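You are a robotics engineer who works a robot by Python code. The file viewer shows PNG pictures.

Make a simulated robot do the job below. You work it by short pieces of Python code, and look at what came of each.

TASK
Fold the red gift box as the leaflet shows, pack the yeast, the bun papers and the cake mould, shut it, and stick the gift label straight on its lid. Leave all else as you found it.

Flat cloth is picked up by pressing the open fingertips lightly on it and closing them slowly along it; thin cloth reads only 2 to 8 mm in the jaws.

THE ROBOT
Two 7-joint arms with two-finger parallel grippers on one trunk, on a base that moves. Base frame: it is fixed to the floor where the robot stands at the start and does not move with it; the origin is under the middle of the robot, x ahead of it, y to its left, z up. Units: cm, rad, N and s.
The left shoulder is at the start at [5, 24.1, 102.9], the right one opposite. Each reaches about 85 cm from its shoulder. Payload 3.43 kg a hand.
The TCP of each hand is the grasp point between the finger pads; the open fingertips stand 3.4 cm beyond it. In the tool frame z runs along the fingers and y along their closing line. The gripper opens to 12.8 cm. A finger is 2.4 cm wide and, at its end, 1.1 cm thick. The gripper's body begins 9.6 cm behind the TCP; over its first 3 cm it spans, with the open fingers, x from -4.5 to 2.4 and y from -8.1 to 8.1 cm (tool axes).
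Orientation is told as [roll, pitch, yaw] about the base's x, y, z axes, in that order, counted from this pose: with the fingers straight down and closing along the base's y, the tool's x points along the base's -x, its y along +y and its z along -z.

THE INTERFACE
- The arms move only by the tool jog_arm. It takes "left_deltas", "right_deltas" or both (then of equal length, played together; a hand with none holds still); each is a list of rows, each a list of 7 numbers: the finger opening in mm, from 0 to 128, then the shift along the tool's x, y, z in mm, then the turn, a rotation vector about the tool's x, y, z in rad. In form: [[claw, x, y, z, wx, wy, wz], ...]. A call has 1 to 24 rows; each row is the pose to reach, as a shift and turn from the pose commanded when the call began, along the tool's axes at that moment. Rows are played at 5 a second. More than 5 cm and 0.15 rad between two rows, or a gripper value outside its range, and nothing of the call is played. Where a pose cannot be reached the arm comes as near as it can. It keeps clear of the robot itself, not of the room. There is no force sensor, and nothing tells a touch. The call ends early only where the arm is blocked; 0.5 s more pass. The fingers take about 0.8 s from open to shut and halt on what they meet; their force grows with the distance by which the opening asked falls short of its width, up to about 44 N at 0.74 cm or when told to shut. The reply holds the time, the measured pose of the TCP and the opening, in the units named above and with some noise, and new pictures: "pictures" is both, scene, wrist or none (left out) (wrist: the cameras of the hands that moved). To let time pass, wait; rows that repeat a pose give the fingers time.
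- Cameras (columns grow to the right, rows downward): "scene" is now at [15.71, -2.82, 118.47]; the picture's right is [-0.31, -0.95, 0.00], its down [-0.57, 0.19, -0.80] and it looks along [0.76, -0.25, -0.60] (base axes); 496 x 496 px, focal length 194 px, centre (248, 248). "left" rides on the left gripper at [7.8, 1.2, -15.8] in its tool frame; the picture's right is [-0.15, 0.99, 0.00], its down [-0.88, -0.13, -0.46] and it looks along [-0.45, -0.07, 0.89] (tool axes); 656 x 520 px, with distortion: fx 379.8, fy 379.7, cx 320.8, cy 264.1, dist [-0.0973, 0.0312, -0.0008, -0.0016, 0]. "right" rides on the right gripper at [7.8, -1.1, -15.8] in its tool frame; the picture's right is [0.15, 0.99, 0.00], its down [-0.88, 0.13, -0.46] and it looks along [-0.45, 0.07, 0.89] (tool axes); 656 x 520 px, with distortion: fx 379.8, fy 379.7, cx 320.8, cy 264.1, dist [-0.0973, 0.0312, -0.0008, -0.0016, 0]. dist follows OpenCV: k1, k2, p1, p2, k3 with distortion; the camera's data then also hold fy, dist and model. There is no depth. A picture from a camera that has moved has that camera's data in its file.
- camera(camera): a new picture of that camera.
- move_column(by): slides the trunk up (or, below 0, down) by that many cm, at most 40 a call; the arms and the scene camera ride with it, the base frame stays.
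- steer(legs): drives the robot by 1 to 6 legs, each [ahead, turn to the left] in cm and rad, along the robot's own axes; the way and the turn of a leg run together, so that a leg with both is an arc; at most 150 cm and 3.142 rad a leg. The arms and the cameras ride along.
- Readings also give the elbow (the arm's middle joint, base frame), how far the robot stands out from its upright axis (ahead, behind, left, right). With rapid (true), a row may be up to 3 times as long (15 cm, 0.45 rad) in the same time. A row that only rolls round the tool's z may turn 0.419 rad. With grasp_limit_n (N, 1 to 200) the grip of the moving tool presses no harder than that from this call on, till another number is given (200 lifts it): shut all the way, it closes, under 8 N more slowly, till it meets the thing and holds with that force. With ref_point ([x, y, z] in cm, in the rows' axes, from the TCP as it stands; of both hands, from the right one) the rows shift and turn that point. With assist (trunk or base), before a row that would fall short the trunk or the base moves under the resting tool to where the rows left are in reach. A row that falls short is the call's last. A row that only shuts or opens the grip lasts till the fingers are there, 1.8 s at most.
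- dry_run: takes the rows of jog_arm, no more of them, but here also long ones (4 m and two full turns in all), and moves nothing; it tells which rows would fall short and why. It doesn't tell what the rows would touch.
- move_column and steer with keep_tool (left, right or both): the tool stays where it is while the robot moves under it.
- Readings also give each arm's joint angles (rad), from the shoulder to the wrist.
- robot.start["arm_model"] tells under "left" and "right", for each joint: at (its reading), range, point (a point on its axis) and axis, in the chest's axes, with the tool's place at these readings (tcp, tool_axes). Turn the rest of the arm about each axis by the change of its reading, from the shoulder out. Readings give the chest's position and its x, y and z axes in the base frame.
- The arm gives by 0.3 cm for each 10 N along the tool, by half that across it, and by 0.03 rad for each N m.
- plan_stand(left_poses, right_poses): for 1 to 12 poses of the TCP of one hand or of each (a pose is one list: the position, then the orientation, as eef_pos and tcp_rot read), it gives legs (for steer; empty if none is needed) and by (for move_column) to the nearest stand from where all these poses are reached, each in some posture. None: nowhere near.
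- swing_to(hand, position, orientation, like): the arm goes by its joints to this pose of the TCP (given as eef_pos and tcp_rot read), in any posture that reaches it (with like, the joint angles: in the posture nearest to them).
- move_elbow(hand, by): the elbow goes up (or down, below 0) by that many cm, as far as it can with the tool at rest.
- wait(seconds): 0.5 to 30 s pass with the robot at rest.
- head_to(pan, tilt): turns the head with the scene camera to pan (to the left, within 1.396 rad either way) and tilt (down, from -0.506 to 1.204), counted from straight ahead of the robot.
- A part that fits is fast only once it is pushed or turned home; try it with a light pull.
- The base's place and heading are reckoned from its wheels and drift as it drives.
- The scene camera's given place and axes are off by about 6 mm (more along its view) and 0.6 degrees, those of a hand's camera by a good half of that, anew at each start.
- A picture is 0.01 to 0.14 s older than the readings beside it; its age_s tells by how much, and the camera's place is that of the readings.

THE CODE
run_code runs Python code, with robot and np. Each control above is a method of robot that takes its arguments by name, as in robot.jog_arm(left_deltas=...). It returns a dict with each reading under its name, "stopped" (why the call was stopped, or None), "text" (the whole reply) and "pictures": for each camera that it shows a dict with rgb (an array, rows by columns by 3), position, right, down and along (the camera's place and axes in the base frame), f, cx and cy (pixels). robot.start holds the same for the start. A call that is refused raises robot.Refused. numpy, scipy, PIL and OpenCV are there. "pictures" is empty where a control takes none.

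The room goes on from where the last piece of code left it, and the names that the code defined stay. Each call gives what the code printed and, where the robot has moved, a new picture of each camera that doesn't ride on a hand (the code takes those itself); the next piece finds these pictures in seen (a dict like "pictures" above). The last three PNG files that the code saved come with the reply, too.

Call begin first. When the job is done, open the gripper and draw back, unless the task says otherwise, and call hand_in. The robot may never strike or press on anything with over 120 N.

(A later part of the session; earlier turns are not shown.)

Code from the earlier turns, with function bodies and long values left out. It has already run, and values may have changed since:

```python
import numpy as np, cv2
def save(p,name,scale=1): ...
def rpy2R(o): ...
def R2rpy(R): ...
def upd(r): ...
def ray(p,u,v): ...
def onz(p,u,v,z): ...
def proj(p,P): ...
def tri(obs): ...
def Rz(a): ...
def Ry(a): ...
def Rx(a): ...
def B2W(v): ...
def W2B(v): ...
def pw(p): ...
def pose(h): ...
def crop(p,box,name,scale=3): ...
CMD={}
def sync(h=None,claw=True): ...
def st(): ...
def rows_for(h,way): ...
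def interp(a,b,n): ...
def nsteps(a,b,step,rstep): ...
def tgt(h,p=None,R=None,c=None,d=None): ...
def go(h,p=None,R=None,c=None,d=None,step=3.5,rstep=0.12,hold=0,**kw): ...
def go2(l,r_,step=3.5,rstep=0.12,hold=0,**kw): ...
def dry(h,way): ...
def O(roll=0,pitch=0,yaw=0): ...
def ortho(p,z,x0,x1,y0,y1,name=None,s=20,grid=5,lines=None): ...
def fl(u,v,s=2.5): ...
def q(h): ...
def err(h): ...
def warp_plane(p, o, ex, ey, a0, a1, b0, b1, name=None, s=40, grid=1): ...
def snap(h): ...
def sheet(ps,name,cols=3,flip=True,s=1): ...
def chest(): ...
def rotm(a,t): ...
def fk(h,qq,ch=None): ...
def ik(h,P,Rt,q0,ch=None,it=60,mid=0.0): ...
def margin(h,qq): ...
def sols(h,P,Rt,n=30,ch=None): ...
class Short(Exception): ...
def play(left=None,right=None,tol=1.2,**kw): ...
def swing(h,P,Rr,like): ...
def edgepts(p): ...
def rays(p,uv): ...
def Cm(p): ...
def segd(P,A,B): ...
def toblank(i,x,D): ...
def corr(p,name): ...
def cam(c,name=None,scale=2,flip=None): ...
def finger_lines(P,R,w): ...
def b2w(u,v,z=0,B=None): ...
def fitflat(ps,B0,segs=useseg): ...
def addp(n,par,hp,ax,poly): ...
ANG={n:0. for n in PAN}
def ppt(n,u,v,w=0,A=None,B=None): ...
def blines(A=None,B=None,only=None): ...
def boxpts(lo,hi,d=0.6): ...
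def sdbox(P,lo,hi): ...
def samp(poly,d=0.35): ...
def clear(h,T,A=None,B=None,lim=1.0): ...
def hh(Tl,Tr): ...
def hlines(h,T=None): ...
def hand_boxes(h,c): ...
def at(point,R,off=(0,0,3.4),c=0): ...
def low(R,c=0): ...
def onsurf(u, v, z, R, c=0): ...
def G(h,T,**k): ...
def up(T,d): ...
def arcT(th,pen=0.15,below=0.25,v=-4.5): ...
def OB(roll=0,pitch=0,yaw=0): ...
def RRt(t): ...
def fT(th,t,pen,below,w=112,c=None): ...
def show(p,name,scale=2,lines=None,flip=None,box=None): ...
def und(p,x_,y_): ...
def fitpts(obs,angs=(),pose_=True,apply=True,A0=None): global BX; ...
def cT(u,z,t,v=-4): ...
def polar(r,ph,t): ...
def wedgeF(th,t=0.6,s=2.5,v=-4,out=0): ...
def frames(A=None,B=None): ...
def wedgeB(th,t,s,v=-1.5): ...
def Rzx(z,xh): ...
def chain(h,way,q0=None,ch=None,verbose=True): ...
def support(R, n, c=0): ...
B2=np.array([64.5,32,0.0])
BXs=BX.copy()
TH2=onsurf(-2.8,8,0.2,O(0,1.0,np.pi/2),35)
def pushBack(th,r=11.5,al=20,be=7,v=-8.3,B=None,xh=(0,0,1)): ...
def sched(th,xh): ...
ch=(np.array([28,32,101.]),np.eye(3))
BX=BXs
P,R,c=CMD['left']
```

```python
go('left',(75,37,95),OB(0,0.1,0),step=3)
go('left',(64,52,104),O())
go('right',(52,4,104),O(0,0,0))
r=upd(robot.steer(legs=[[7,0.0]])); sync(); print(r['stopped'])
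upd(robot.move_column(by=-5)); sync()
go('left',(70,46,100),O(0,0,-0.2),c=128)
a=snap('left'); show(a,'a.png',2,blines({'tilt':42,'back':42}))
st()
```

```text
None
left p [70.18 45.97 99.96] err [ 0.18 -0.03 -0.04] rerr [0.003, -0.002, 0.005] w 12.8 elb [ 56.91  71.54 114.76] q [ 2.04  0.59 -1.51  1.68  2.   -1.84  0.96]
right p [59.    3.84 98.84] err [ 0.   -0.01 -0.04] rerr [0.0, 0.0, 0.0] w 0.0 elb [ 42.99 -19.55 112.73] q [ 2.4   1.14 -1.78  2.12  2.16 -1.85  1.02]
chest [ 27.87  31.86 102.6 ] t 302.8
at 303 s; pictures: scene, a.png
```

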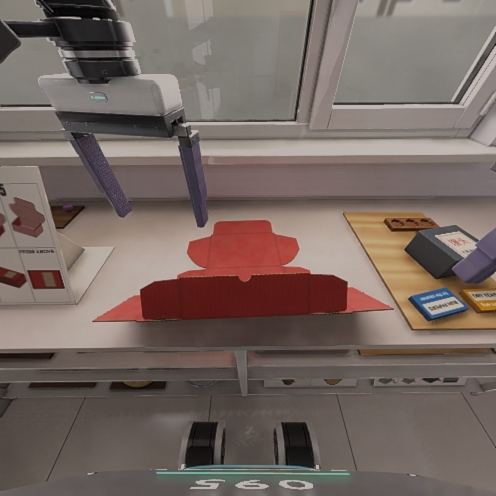

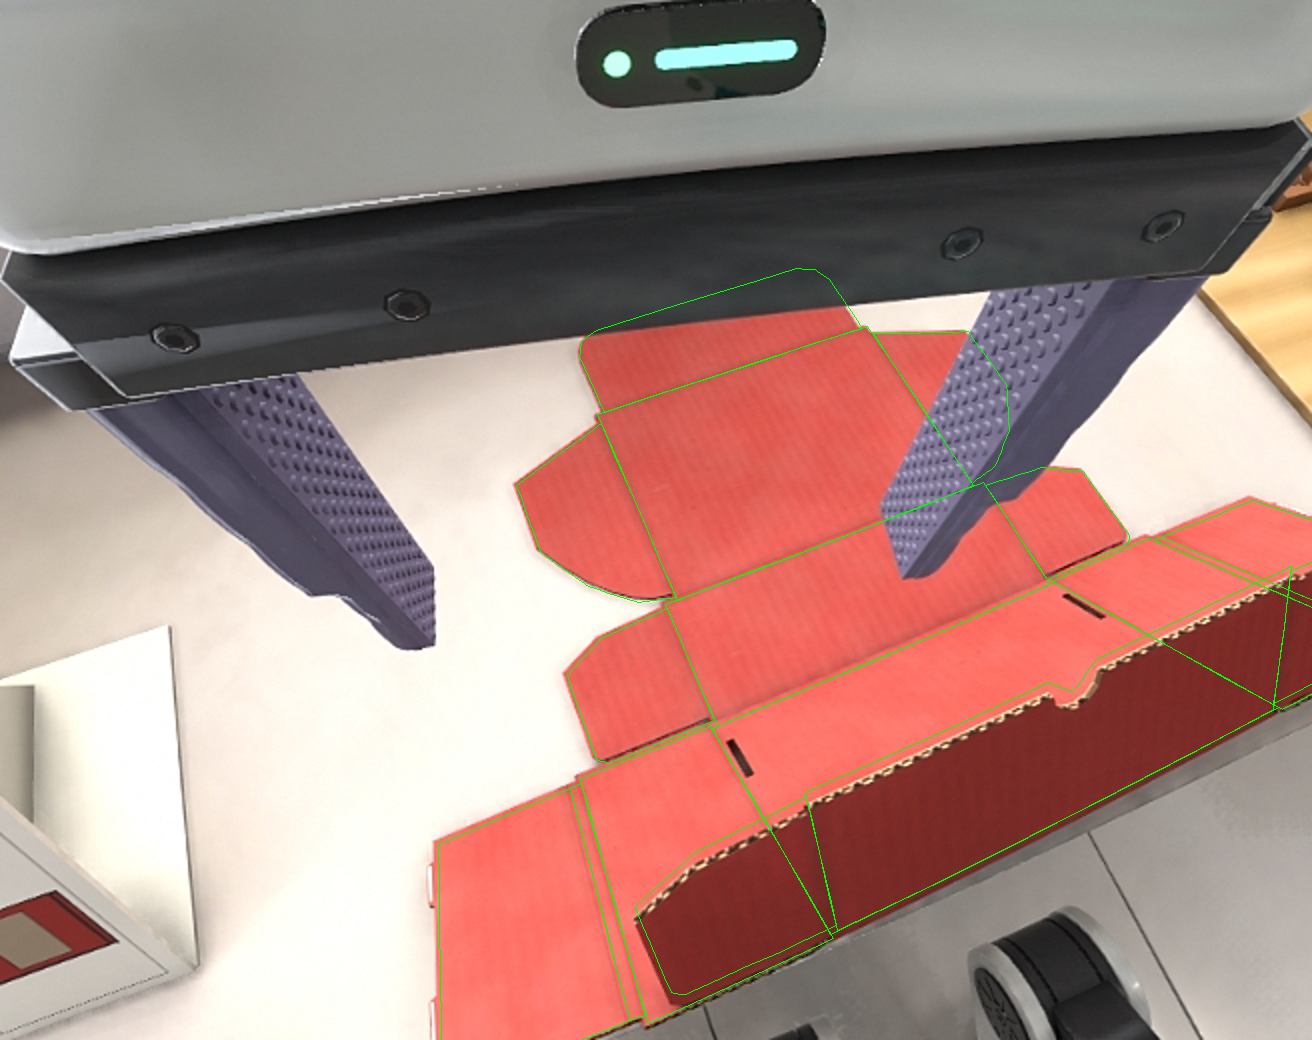

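```python
fitpts([(a,'back',14.75,11.05,666,604),(a,'wingL',25.8,16.9,514,485),(a,'lid',28.9,-10.3,866,327),(a,'innerL',6.6,26.95,434,841),(a,'front',-14.7,1.1,1050,699),(a,'base',3.75,10.68,740,758),(a,'base',3.75,-10.68,1084,606)],['tilt','front'],A0={'tilt':41,'back':41},apply=True)
ANG['back']=ANG['tilt']
RR=OB(0.3,0,0)
def pressT(tl): 
    p=ppt('innerR',-3,-21.5,0.15,{'tilt':tl}); T=onsurf(0,0,0,RR); k=support(RR,-frames({'tilt':tl})['base'][0][:,2]); return (p-RR@k,RR,0)
way=[pressT(tl) for tl in np.arange(52,0,-4.)]+[pressT(0.5)]
print([clear('right',pressT(tl),{'tilt':tl}) for tl in (41,20,0)]); print(dry('right',way))
go('left',(66,54,100),O(0,0,0.3),c=35)
G('right',up(way[0],5)); G('right',way[0],step=2)
play(right=way); print(err('right'))
a=cam('left','a.png')
```

```text
B [62.86, 32.554, 0.036] {'tilt': np.float64(41.4), 'front': np.float64(84.5)} res [0.23 0.08 0.06 0.04 0.26 0.08 0.24]
[{'sideR': ('f+', 0.65), 'stripR': ('f+', 0.48), 'innerR': ('f-', 0.09)}, {'sideR': ('f+', 0.76), 'stripR': ('f+', 0.57), 'innerR': ('f-', 0.1)}, {'sideR': ('f+', 0.79), 'stripR': ('f+', 0.6), 'innerR': ('f-', 0.09), 'table': ('f-', 0.25)}]
every row is in reach
[-0.02 -0.01 -0.03]
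at 310 s; pictures: scene, a.png
```

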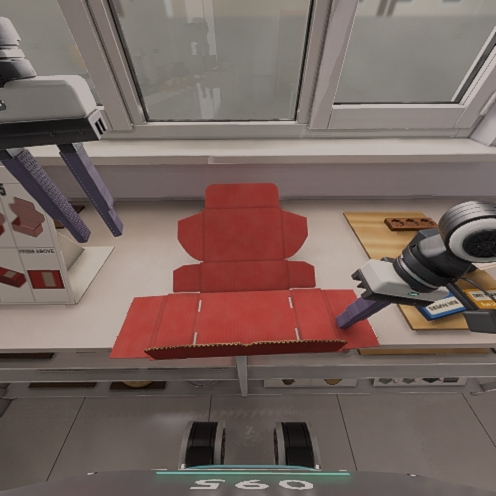

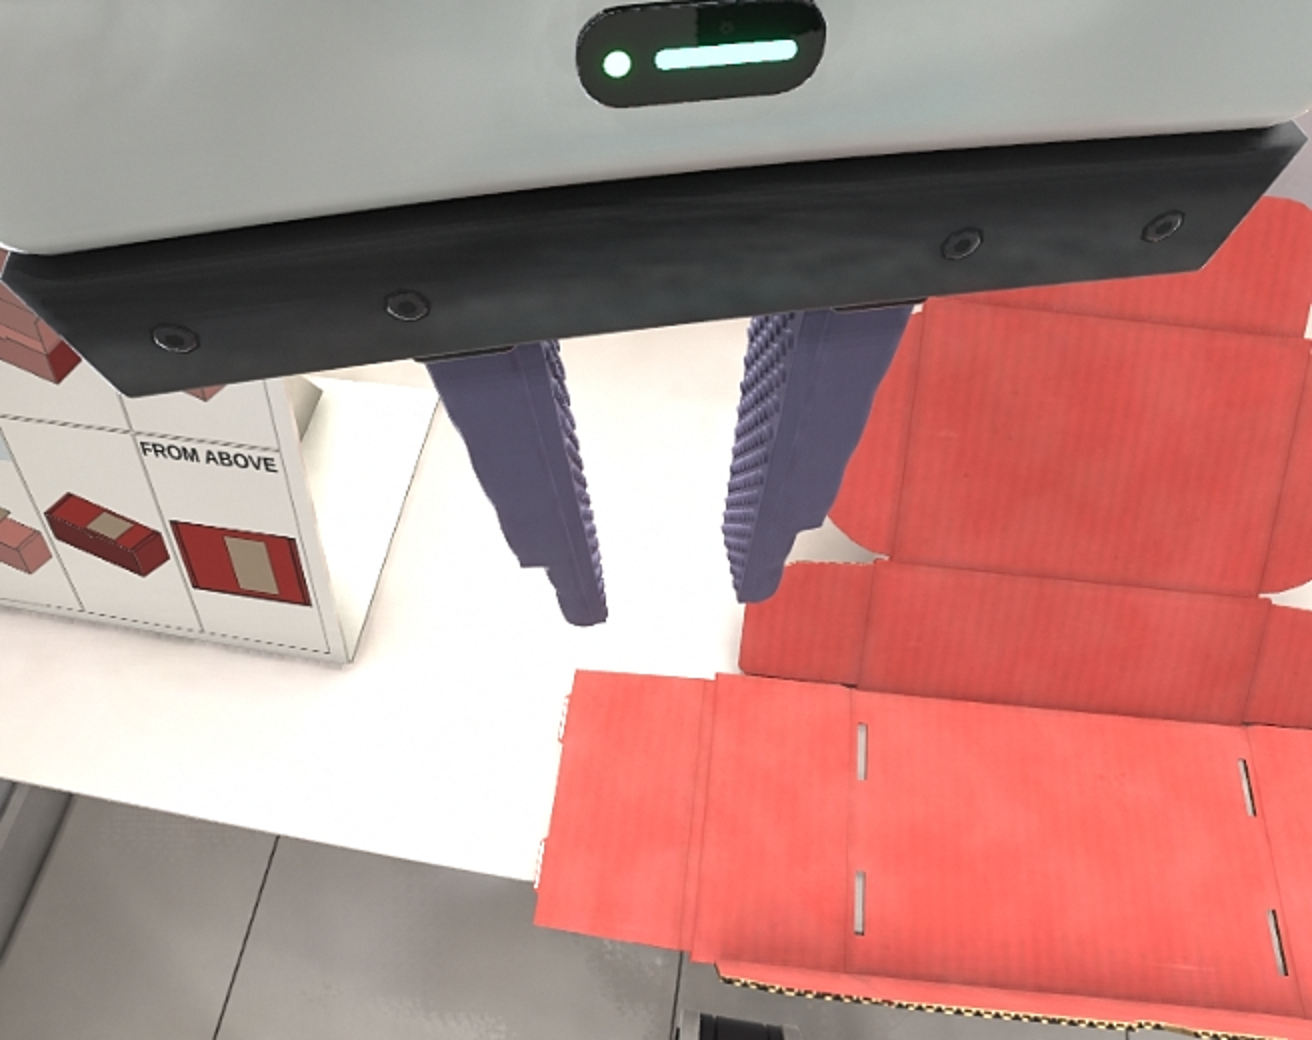

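```python
ANG['tilt']=0
fitpts([(a,'base',3.75,10.68,862,751),(a,'base',-3.75,10.68,860,903),(a,'base',3.75,-10.68,1247,787),(a,'base',-3.75,-10.68,1278,942),(a,'innerL',6.6,26.95,577,670),(a,'back',14.75,11.05,877,561),(a,'lid',28.9,10.3,923,299),(a,'front',-14.7,11.05,838,998)],['back','lid','front'])
TH2=onsurf(-2.6,8,0.2,OB(0,1.0,np.pi/2),35)
w1=(np.array([62,52,94.]),OB(0,0.4,1.0),35)
print(clear('left',TH2,lim=1.5),dry('left',[w1,up(TH2,10),TH2]))
G('left',w1);G('left',up(TH2,8));G('left',up(TH2,0.6),step=2);G('left',up(TH2,-0.3),step=0.3); st()
a=cam('left','a.png')
```

```text
B [62.756, 32.872, 0.021] {'back': np.float64(43.5), 'lid': np.float64(-15.1), 'front': np.float64(87.6)} res [0.28 0.49 0.49 0.65 0.57 0.07 0.12 2.01]
{'base': ('f-', 0.01), 'front': ('F+', 1.24), 'feL': ('F+', 1.16), 'sideL': ('f+', 1.44), 'table': ('f+', 0.2)} every row is in reach
left p [60.04 43.59 77.02] err [ 0.11 -0.09  0.27] rerr [-0.009, -0.003, 0.002] w 3.44 elb [ 42.42  85.52 100.77] q [ 1.43  1.33 -1.92  2.23  2.3  -0.55  1.81]
right p [61.73 11.07 77.92] err [-0.11  0.02  0.01] rerr [-0.001, -0.002, 0.004] w 0.0 elb [ 45.52 -20.13 106.45] q [ 1.9   1.19 -2.02  2.26  1.74 -1.13  0.95]
chest [ 27.75  31.89 102.71] t 316.0
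at 316 s; pictures: scene, a.png
```

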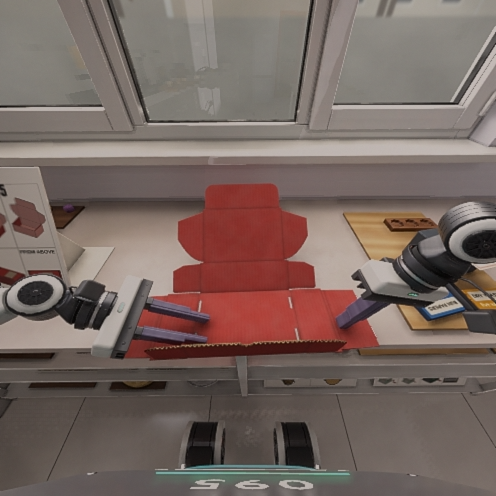

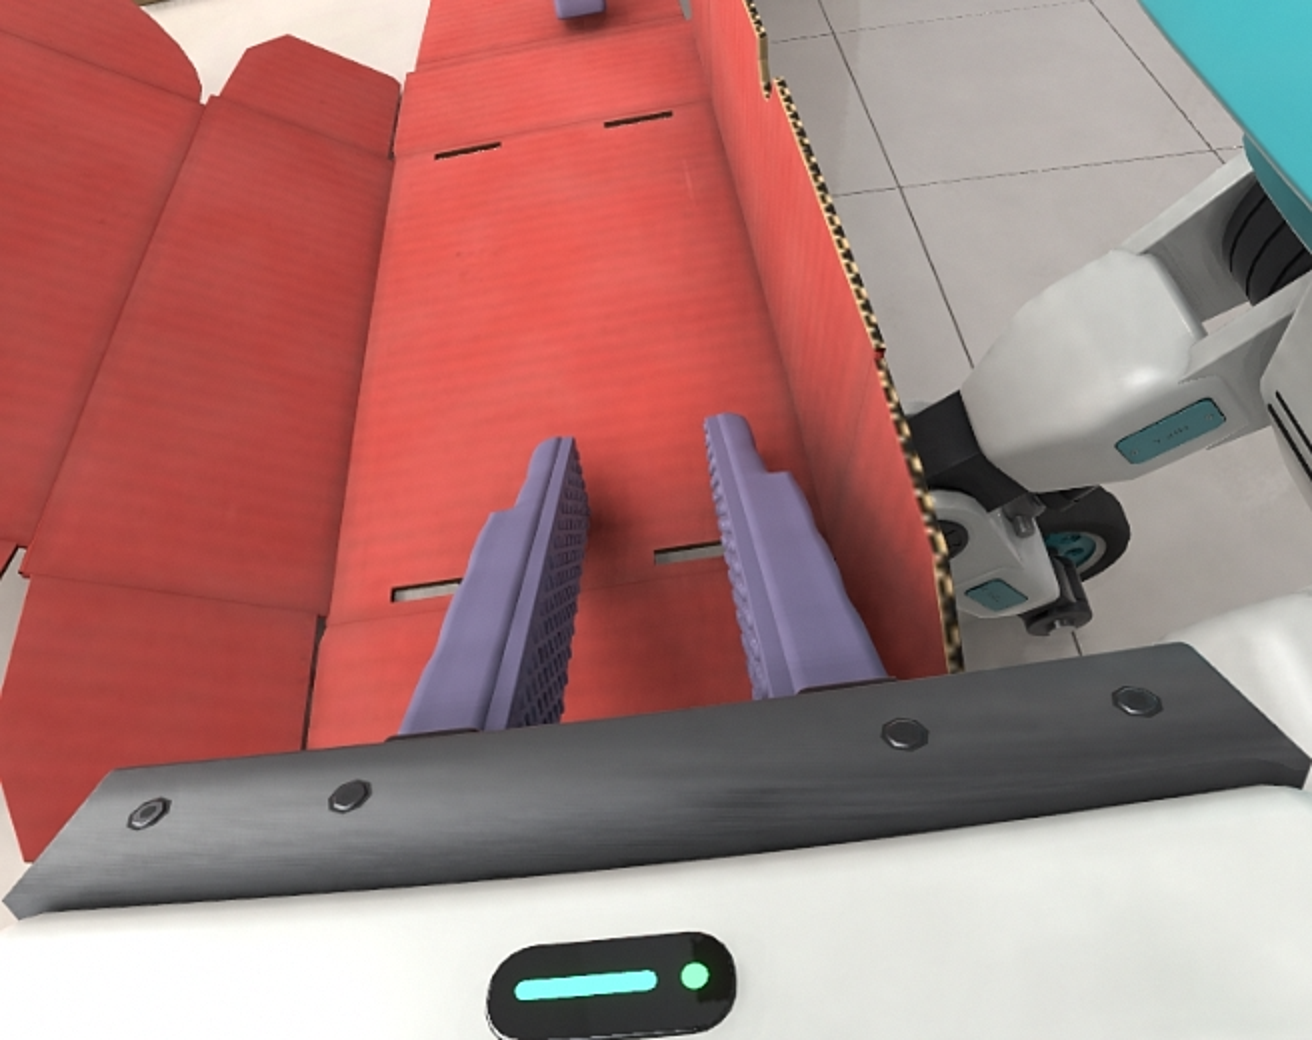

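```python
ps=cam('scene','b.png',1)
fitpts([(a,'base',3.75,-10.68,467,151),(a,'base',-3.75,-10.68,638,120),(a,'base',5.25,10.68,392,595),(a,'base',-2.25,10.68,655,557),(a,'back',14.75,-11.05,210,97),(a,'back',14.75,11.05,21,576),(a,'front',-14.7,11.05,879,350),(a,'front',-14.7,1.1,780,80),(ps,'lid',28.9,10.3,203,208),(ps,'lid',28.9,-10.3,281,208)],['back','lid','front'],A0={'lid':0,'back':38})
go('right',d=(0,0,2),step=1)
go('right',(60,8,96),O(0.4,0,0))
Tw=(np.array([66,12,104.]),Rzx((0,0.85,-0.5),(0,0,1)),0)
T=sched(60,(0,0,1))
qq,e,el=ik('right',Tw[0],Tw[1],[1.34,1.04,-1.44,1.69,-0.49,1.07,-1.44],mid=0.3); print(qq,e,el)
ps=cam('scene'); show(ps,'b.png',4,blines(),box=(100,170,400,380))
```

```text
B [62.817, 32.405, 0.037] {'back': np.float64(35.5), 'lid': np.float64(-0.0), 'front': np.float64(86.6)} res [0.2  0.2  0.04 0.1  0.1  0.09 0.06 0.09 0.25 0.31]
[ 1.65  1.32 -1.22  1.87 -0.58  1.33 -0.91] 4.807765462339834e-05 [ 41.97 -21.81 103.93]
at 319 s; pictures: scene, b.png
```

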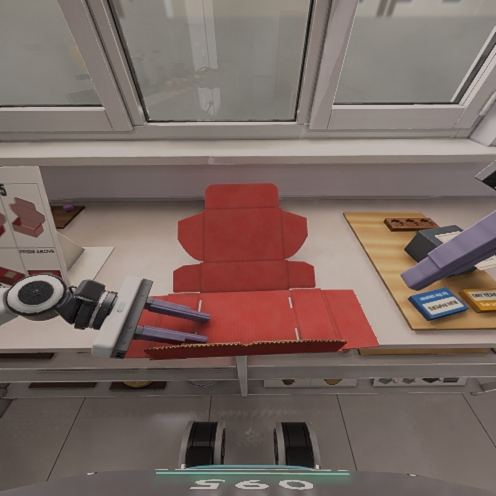

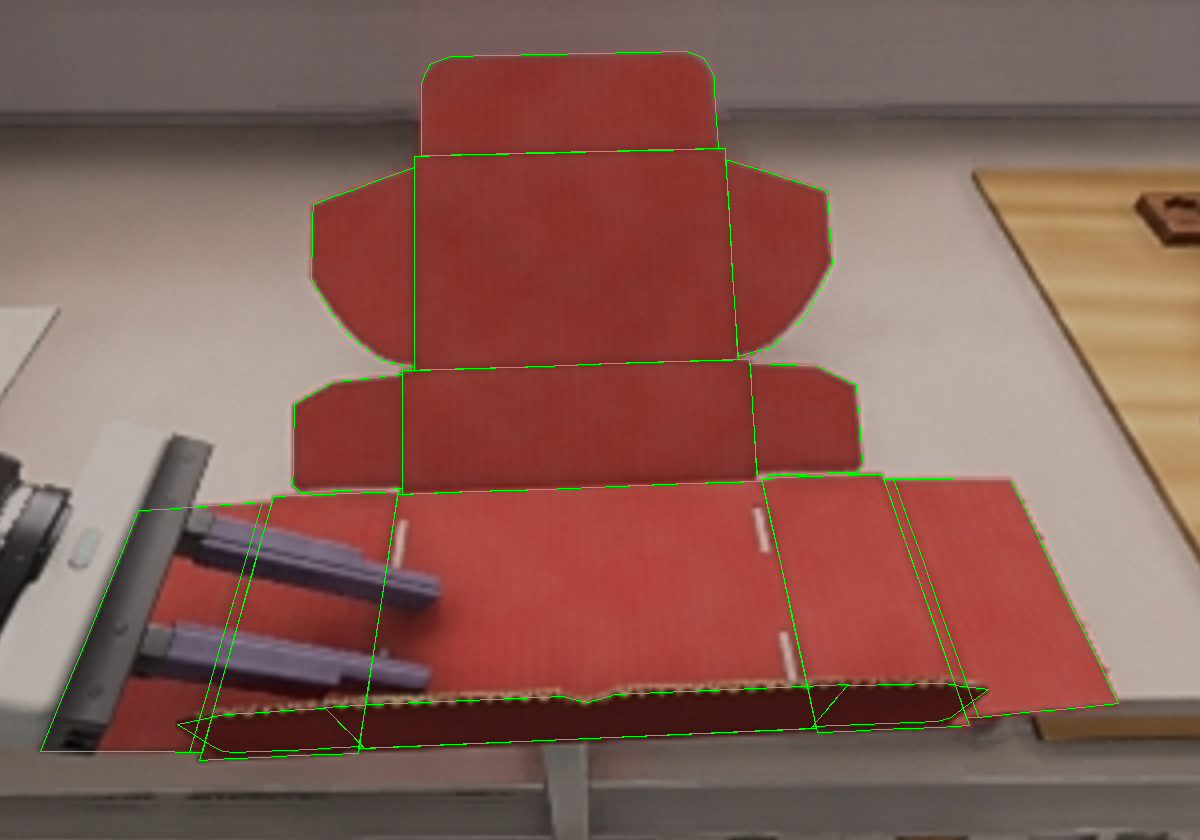

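```python
swing('right',Tw[0],Tw[1],qq); st()
Tend=sched(33.5,(0,0,1))
E=ppt('wingR',24.1,-16.9,-0.5)   # just under the wing's edge
def entry(s):
    Rr=Tend[1]; R=rotm(Rz(BX[2])[:,0],-np.radians(33)*(1-s)**1.3)@Rr
    loc=Rr.T@(E-Tend[0])
    depth=loc[2]+(1-s)*(3.4+1.2-loc[2])
    return (E-R@np.array([loc[0],loc[1],depth]),R,0)
ent=[entry(s) for s in np.linspace(0,1,9)]
for T in ent: print(T[0],T[0]-23.6*T[1][:,2],clear('right',T,lim=2.5))
arc=[sched(th,(0,0,1)) for th in np.arange(36,139,3)]
print(dry('right',[up(ent[0],6)]+ent+arc[::3]))
```

```text
None [] [-0.02 -0.16 -0.  ]
left p [60.08 43.61 77.  ] err [ 0.15 -0.07  0.25] rerr [-0.014, -0.003, 0.003] w 3.44 elb [ 42.43  85.65 100.38] q [ 1.49  1.33 -1.97  2.24  2.33 -0.55  1.81]
right p [ 65.98  11.84 104.  ] err [-0.02 -0.16 -0.  ] rerr [0.002, -0.001, -0.002] w 0.0 elb [ 41.84 -21.72 103.69] q [ 1.69  1.32 -1.25  1.87 -0.57  1.33 -0.91]
chest [ 27.76  31.91 101.9 ] t 323.1
[87.67 12.23 84.99] [91.79 -6.78 98.36] {'wingR': ('f-', 1.06)}
[87.46 13.15 84.01] [91.62 -7.01 95.57] {'wingR': ('f-', 1.01)}
[87.25 14.2  83.23] [91.44 -6.89 92.96] {'wingR': ('f-', 1.04)}
[87.04 15.34 82.65] [91.25 -6.49 90.57] {'wingR': ('f-', 1.06)}
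[86.82 16.56 82.25] [91.05 -5.82 88.42] {'wingR': ('F-', 0.95)}
[86.6  17.81 82.04] [90.85 -4.96 86.55] {'lid': ('f-', 2.25), 'wingR': ('F-', 0.79)}
[86.38 19.08 81.99] [90.64 -3.94 84.98] {'lid': ('f-', 1.31), 'wingR': ('F-', 0.79)}
[86.16 20.34 82.06] [90.42 -2.81 83.74] {'lid': ('f-', 0.89), 'wingR': ('F-', 0.72)}
[85.94 21.58 82.17] [90.2  -1.62 82.95] {'lid': ('f-', 0.6), 'wingR': ('F-', 0.57)}
right hand would fall short: row 5, 6, 7, 8, 9 (row 5: the arm is stretched; short by 0.6 cm and 0.035 rad; another posture of the arm reaches the last pose; with assist the robot looks for a place from which the rows are in reach)
at 323 s; pictures: scene
```

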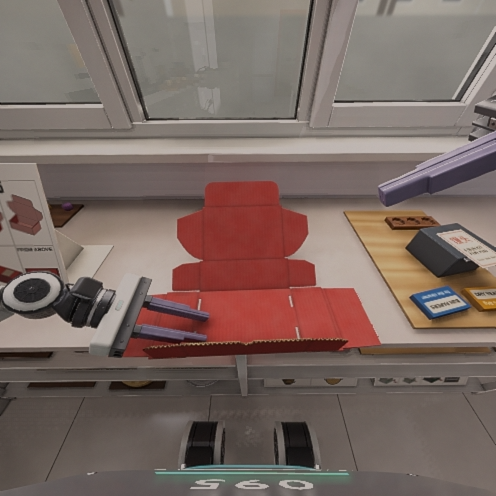

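```python
def sched(th,xh=(0,0,1)): return pushBack(th,r=np.interp(th,[52,85,138],[16,12,12]),al=np.interp(th,[40,90],[2,18]),be=np.interp(th,[40,90],[4,7]),xh=xh)
def entry(s):
    th=np.interp(s,[0,0.3,1],[33,36,52]); Te=sched(th); E=ppt('wingR',23.1,-16.9,-0.15,{'back':th})
    Rr=Te[1]; R=rotm(Rz(BX[2])[:,0],-np.radians(28)*(1-s)**1.2)@Rr
    loc=Rr.T@(E-Te[0]); depth=loc[2]+(1-s)*(3.4+1.2-loc[2])
    return (E-R@np.array([loc[0],loc[1],depth]),R,0)
ent=[entry(s) for s in np.linspace(0,1,11)]
for T in ent: print(T[0],T[0]-23.6*T[1][:,2],clear('right',T,lim=2.5))
arc=[sched(th) for th in np.arange(54,139,3)]
print(dry('right',[up(ent[0],6)]+ent+arc[::3]))
```

```text
[85.92 11.57 83.16] [88.28 -9.57 93.38] {'wingR': ('f-', 1.5)}
[85.7  12.45 82.77] [88.1  -9.23 91.77] {'wingR': ('f-', 1.0)}
[85.48 13.38 82.49] [87.91 -8.77 90.27] {'wingR': ('f-', 0.73)}
[85.25 14.35 82.32] [87.7  -8.19 88.88] {'wingR': ('f-', 0.46)}
[84.83 15.35 82.56] [87.33 -7.49 87.96] {'wingR': ('f-', -0.16)}
[84.41 16.37 82.91] [87.01 -6.69 87.21] {'wingR': ('f-', -0.61)}
[84.01 17.41 83.38] [86.9  -5.77 86.75] {'lid': ('f+', 1.75), 'wingR': ('f-', -0.64)}
[83.56 18.44 83.92] [86.73 -4.81 86.43] {'lid': ('f+', 0.78), 'wingR': ('F+', -0.88)}
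[83.07 19.46 84.51] [86.49 -3.83 86.25] {'lid': ('f+', -0.15), 'wingR': ('F+', -0.64)}
[82.53 20.46 85.14] [86.18 -2.83 86.24] {'lid': ('f+', 0.27), 'wingR': ('F+', -0.16)}
[81.96 21.43 85.76] [85.81 -1.85 86.45] {'lid': ('f+', 1.09), 'wingR': ('F+', 0.46)}
every row is in reach
at 323 s; pictures: scene
```

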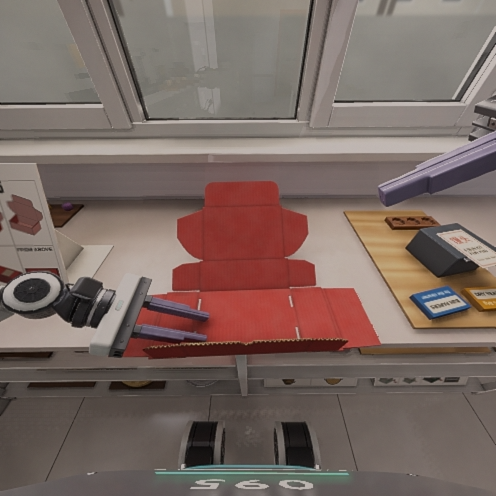

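```python
G('right',up(ent[0],(0,-1,7))); G('right',ent[0],step=1.5)
b0=cam('right')
play(right=ent[1:]); print(err('left'),err('right'))
b=cam('right');a=cam('left');sheet([b0,b,a],'a.png',2,flip=False); st()
```

```text
[ 0.14 -0.07  0.25] [ 0.11 -0.15  0.16]
left p [60.07 43.6  77.  ] err [ 0.14 -0.07  0.25] rerr [-0.014, -0.004, 0.005] w 3.44 elb [ 42.16  85.66 100.38] q [ 1.5   1.33 -1.97  2.24  2.33 -0.55  1.81]
right p [82.06 21.28 85.92] err [ 0.11 -0.15  0.16] rerr [0.006, 0.003, -0.003] w 0.0 elb [57.21 -8.67 91.3 ] q [ 1.14  0.61 -1.22  0.94 -0.35  1.44 -1.7 ]
chest [ 27.74  31.85 101.88] t 328.9
at 329 s; pictures: scene, a.png
```

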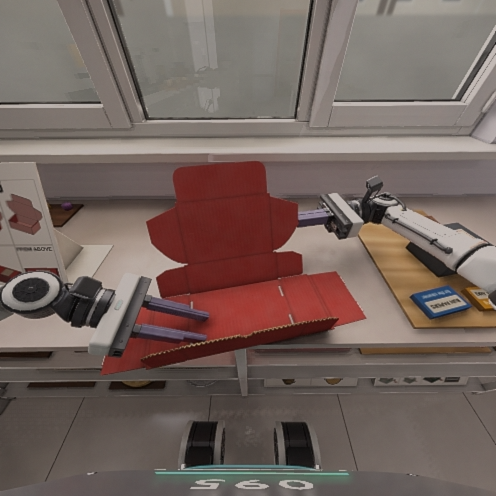

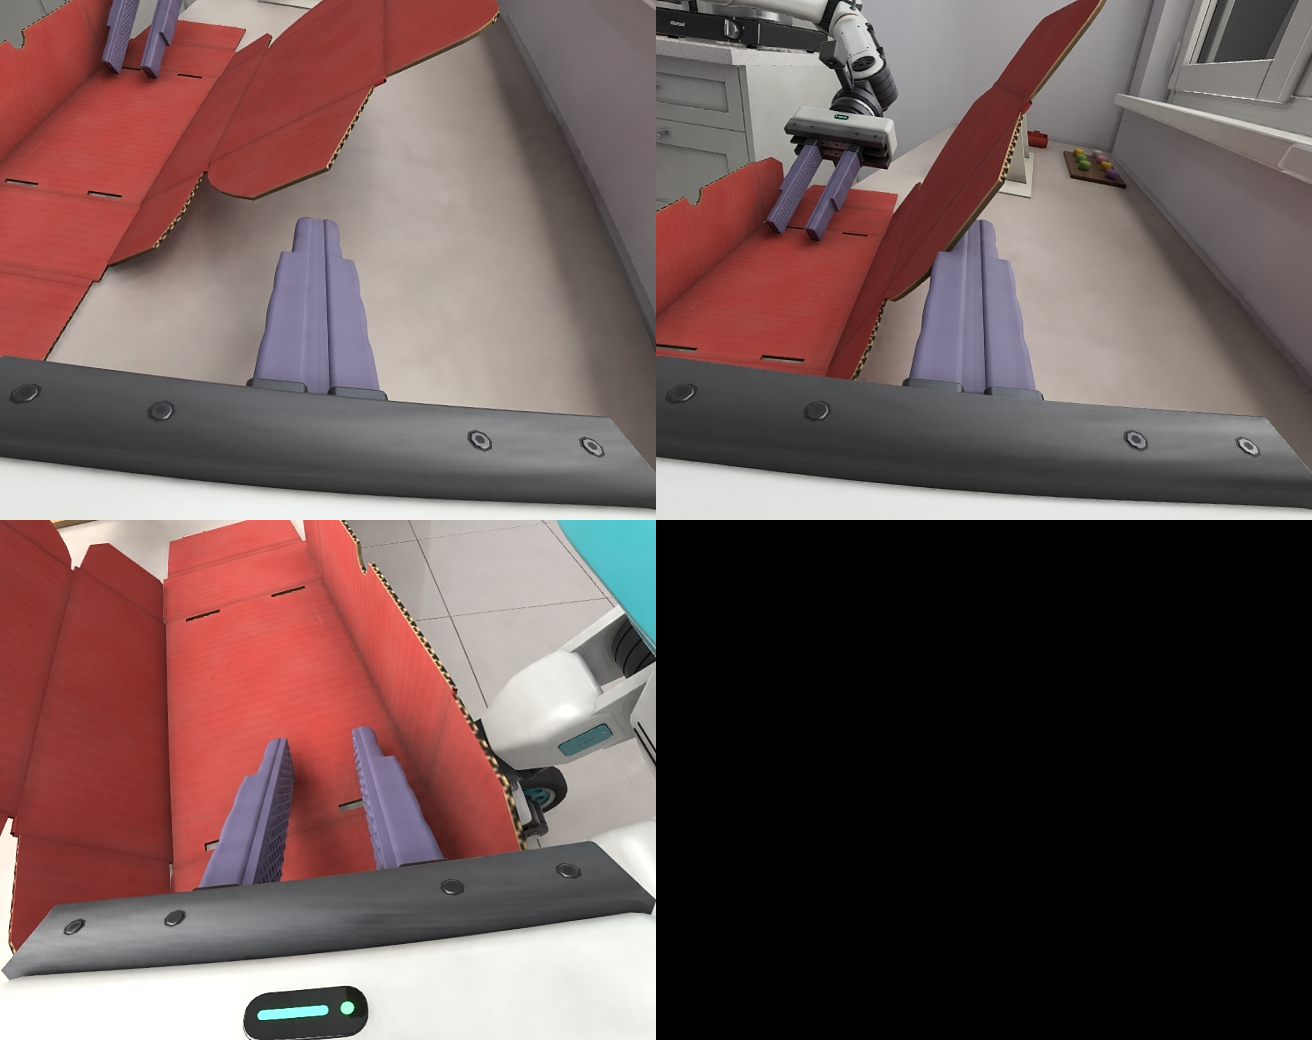

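```python
show(a,'a.png',2); show(b,'b.png',2); ps=cam('scene'); show(ps,'c.png',4,box=(80,140,400,390))
```

```text
at 329 s; pictures: a.png, b.png, c.png
```

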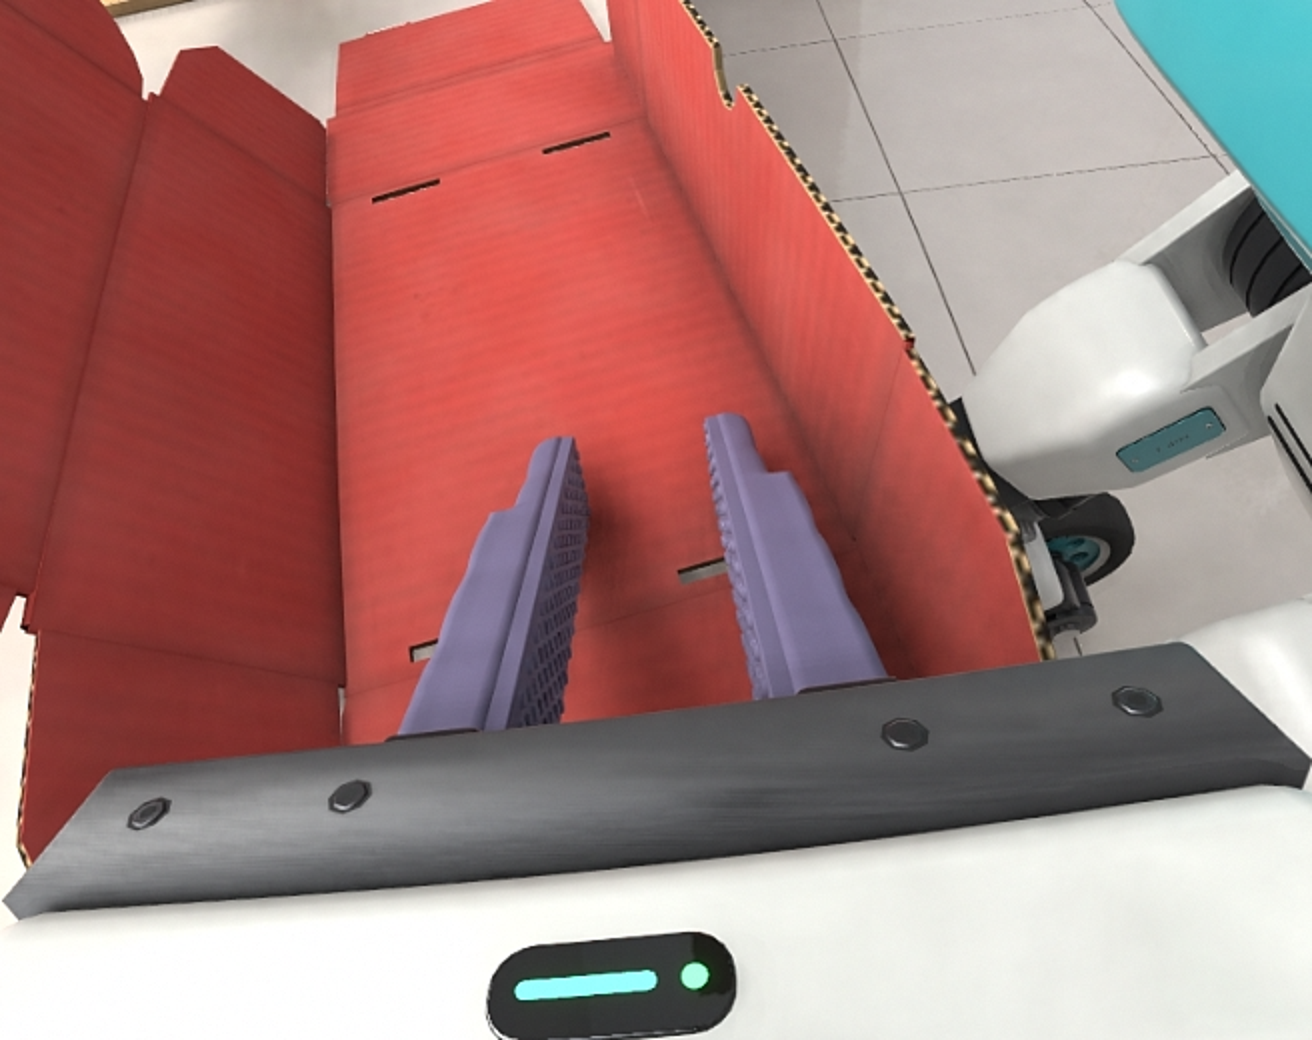

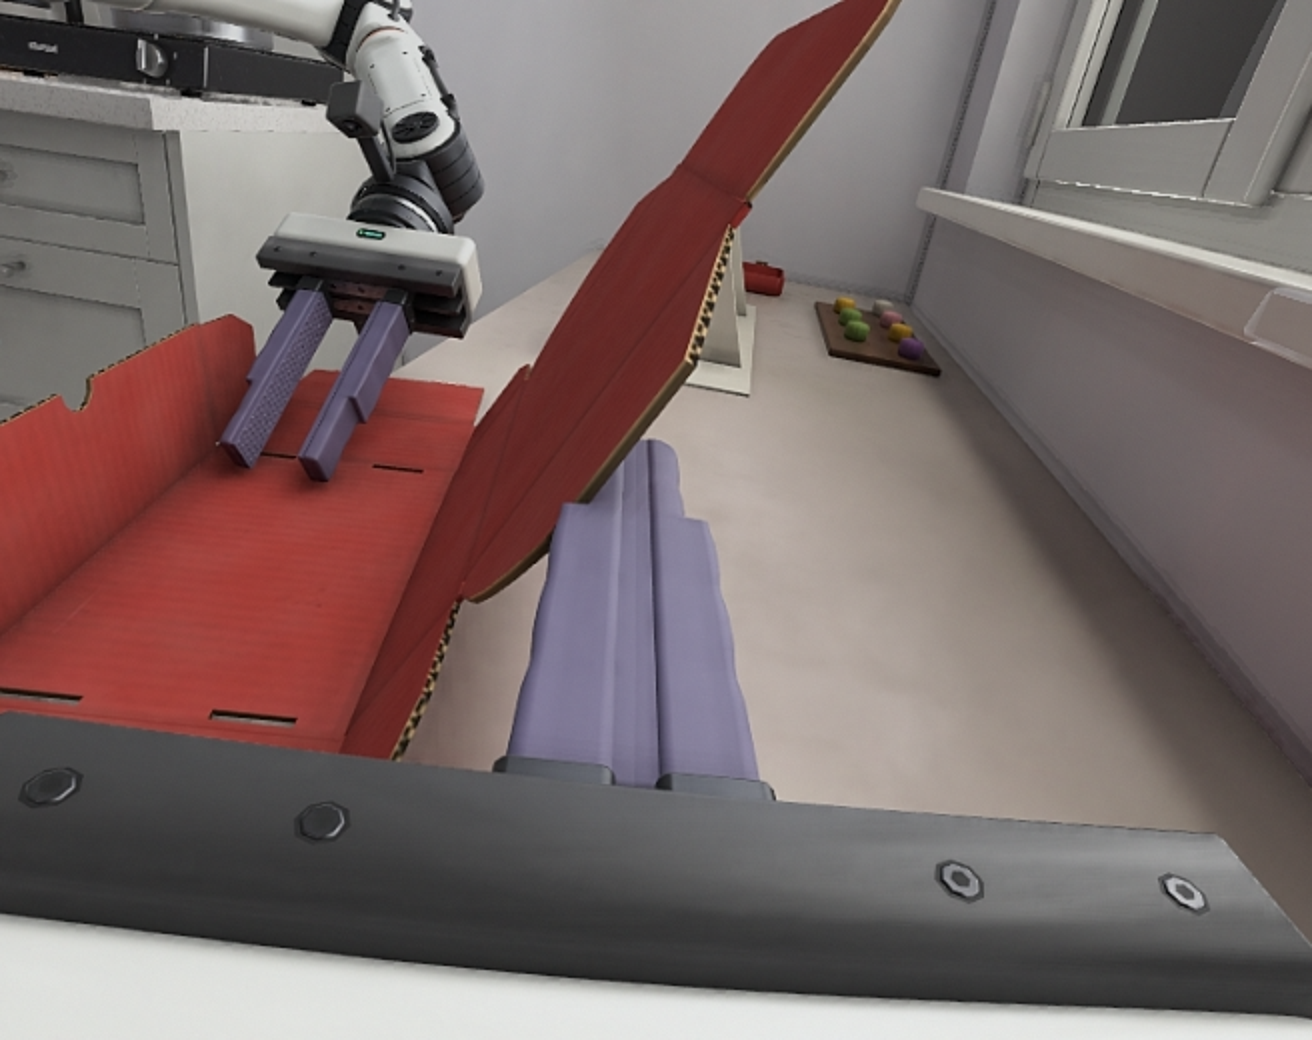

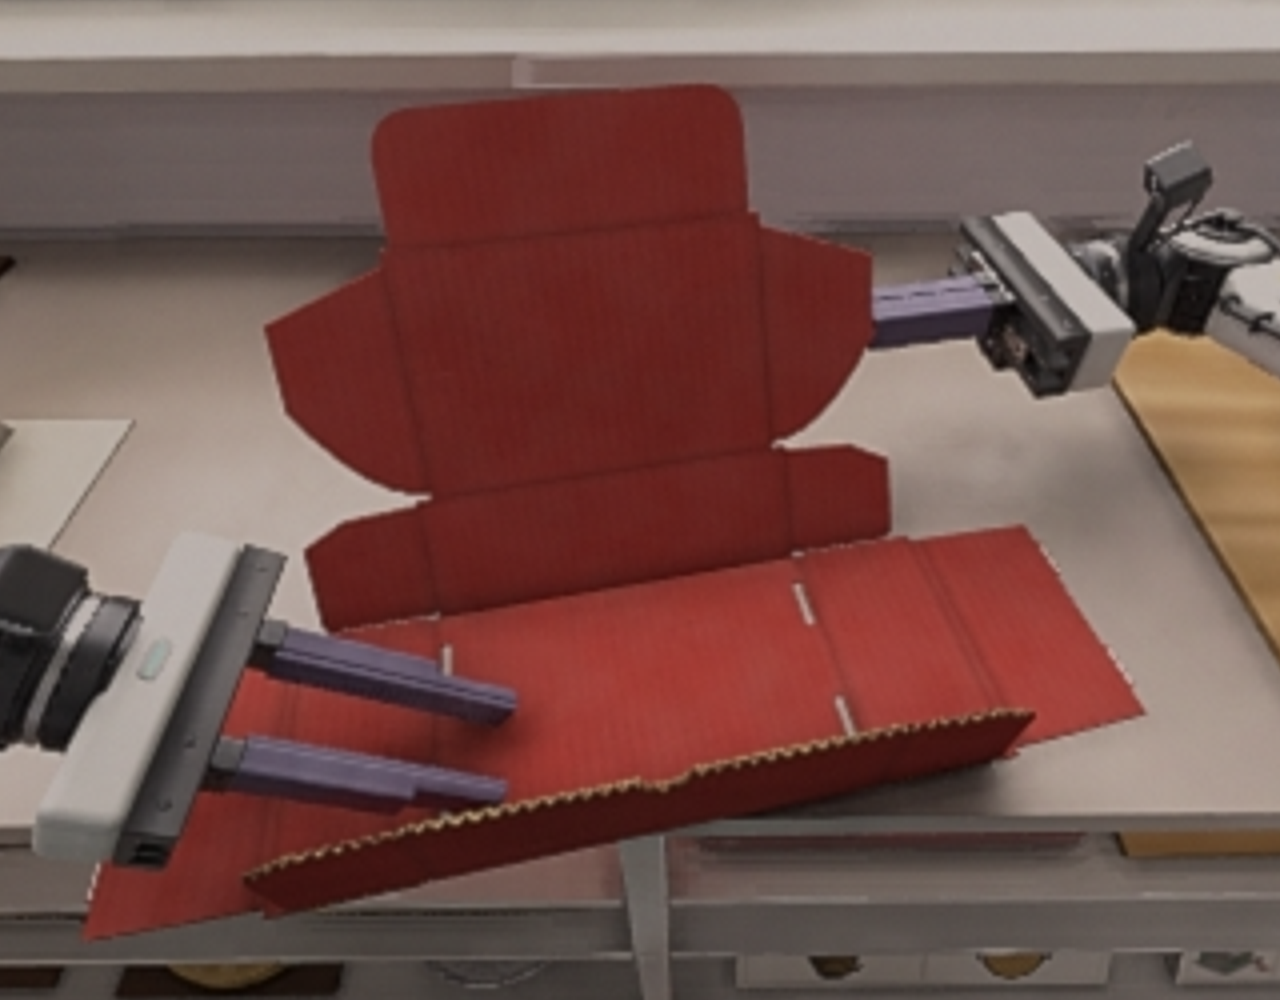

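```python
fitpts([(a,'base',3.75,-10.68,406,191),(a,'base',-3.75,-10.68,576,143),(a,'base',5.25,10.68,411,654),(a,'base',-2.25,10.68,679,576),(a,'back',14.75,-11.05,152,95),(a,'back',14.75,11.05,25,629),(a,'front',-14.7,11.05,909,343),(a,'front',-14.7,1.1,742,88),
 (ps,'lid',28.9,10.3,382,249),(ps,'lid',28.9,-10.3,757,212),(b,'lid',28.9,-10.3,747,205),(b,'wingR',25.8,-16.9,692,364),(ps,'wingR',25.8,-16.9,872,255),(b,'base',3.75,-10.68,253,718)],['back','lid','front','wingR'],A0={'back':48})
print(clear('right',CMD['right']),clear('left',CMD['left'],lim=2))
def nB(th): t=np.radians(th); return np.array([-np.sin(t),0,np.cos(t)])
def sched(th,v=-8.0):
    return pushBack(th,r=np.interp(th,[52,85,138],[15,12,12]),al=np.interp(th,[50,100],[-4,15]),be=np.interp(th,[50,90],[4,10]),xh=nB(np.interp(th,[60,100],[55,10])),v=v)
for th in (52,60,75,90,120,138):
    T=sched(th); print(th,T[0],T[0]-23.6*T[1][:,2],clear('right',T,{'back':th,'wingR':0},lim=1.5),clear('left',CMD['left'],{'back':th},lim=0.8))
print(dry('right',[sched(52,-12.5)]+[sched(th) for th in np.arange(52,139,6)]))
```

```text
B [63.787, 33.644, 0.194] {'back': np.float64(57.7), 'lid': np.float64(4.0), 'front': np.float64(87.4), 'wingR': np.float64(2.5)} res [0.23 0.23 0.08 0.1  0.02 0.03 0.07 0.07 0.18 0.18 0.24 0.06 0.14 0.19]
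{'wingR': ('F-', -0.4)} {'base': ('f+', -0.2), 'front': ('f+', 1.82), 'sideL': ('f+', 1.07), 'table': ('f+', -0.1)}
52 [83.13 25.84 84.78] [88.22  2.89 82.64] {'lid': ('f-', 0.56), 'wingR': ('f-', 0.71), 'table': ('body', 1.46)} {'base': ('f+', -0.2), 'table': ('f+', -0.1)}
60 [81.4  25.5  85.59] [87.8   2.81 84.39] {'lid': ('f-', 0.4), 'wingR': ('f-', 0.6)} {'base': ('f+', -0.2), 'table': ('f+', -0.1)}
75 [78.35 24.93 86.32] [86.41  2.79 87.66] {'lid': ('f-', 0.38), 'wingR': ('f-', 0.65)} {'base': ('f+', -0.2), 'table': ('f+', -0.1)}
90 [75.03 24.35 86.75] [83.44  2.77 91.26] {'lid': ('f-', 0.38), 'wingR': ('F-', 0.73)} {'base': ('f+', -0.2), 'table': ('f+', -0.1)}
120 [68.37 23.1  86.29] [73.22  1.17 93.54] {'lid': ('f-', 0.29), 'wingR': ('f-', 0.62)} {'base': ('f+', -0.2), 'table': ('f+', -0.1)}
138 [65.02 22.44 84.39] [67.64  0.08 91.46] {'lid': ('f-', 0.32), 'wingR': ('f-', 0.67)} {'base': ('f+', -0.2), 'back': ('F-', 0.01), 'lid': ('F-', 0.63), 'beL': ('F-', -0.55), 'wingL': ('F-', -0.12), 'table': ('f+', -0.1)}
every row is in reach
at 329 s; pictures: scene
```

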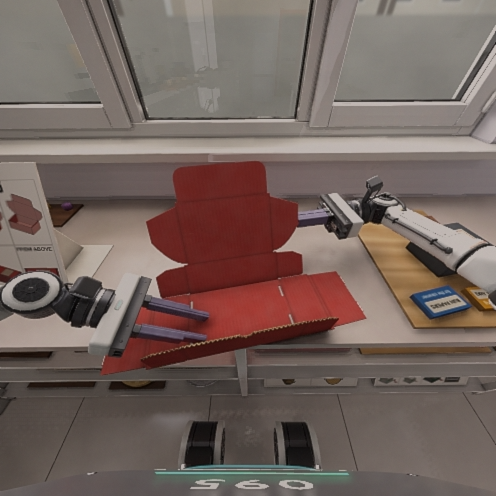

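```python
go('left',d=(0,0,-0.22),step=0.2); print(err('left'))
G('right',sched(61,-13.0),step=0.7,rstep=0.1)
G('right',sched(61,-8.0),step=0.7)
b0=cam('right')
play(right=[sched(th) for th in np.arange(63,94,3)]); print(err('left'),err('right'))
a=cam('left');b=cam('right');sheet([b0,b],'b.png',2,flip=False)
ps=cam('scene'); show(ps,'c.png',3.5,blines({'back':92,'lid':4}),box=(80,100,400,390)); show(a,'a.png',2,blines({'back':92,'lid':4}))
```

```text
[ 0.11 -0.1   0.45]
[ 0.06 -0.12  0.45] [-0.02  0.11  0.1 ]
at 336 s; pictures: scene, b.png, c.png, a.png
```

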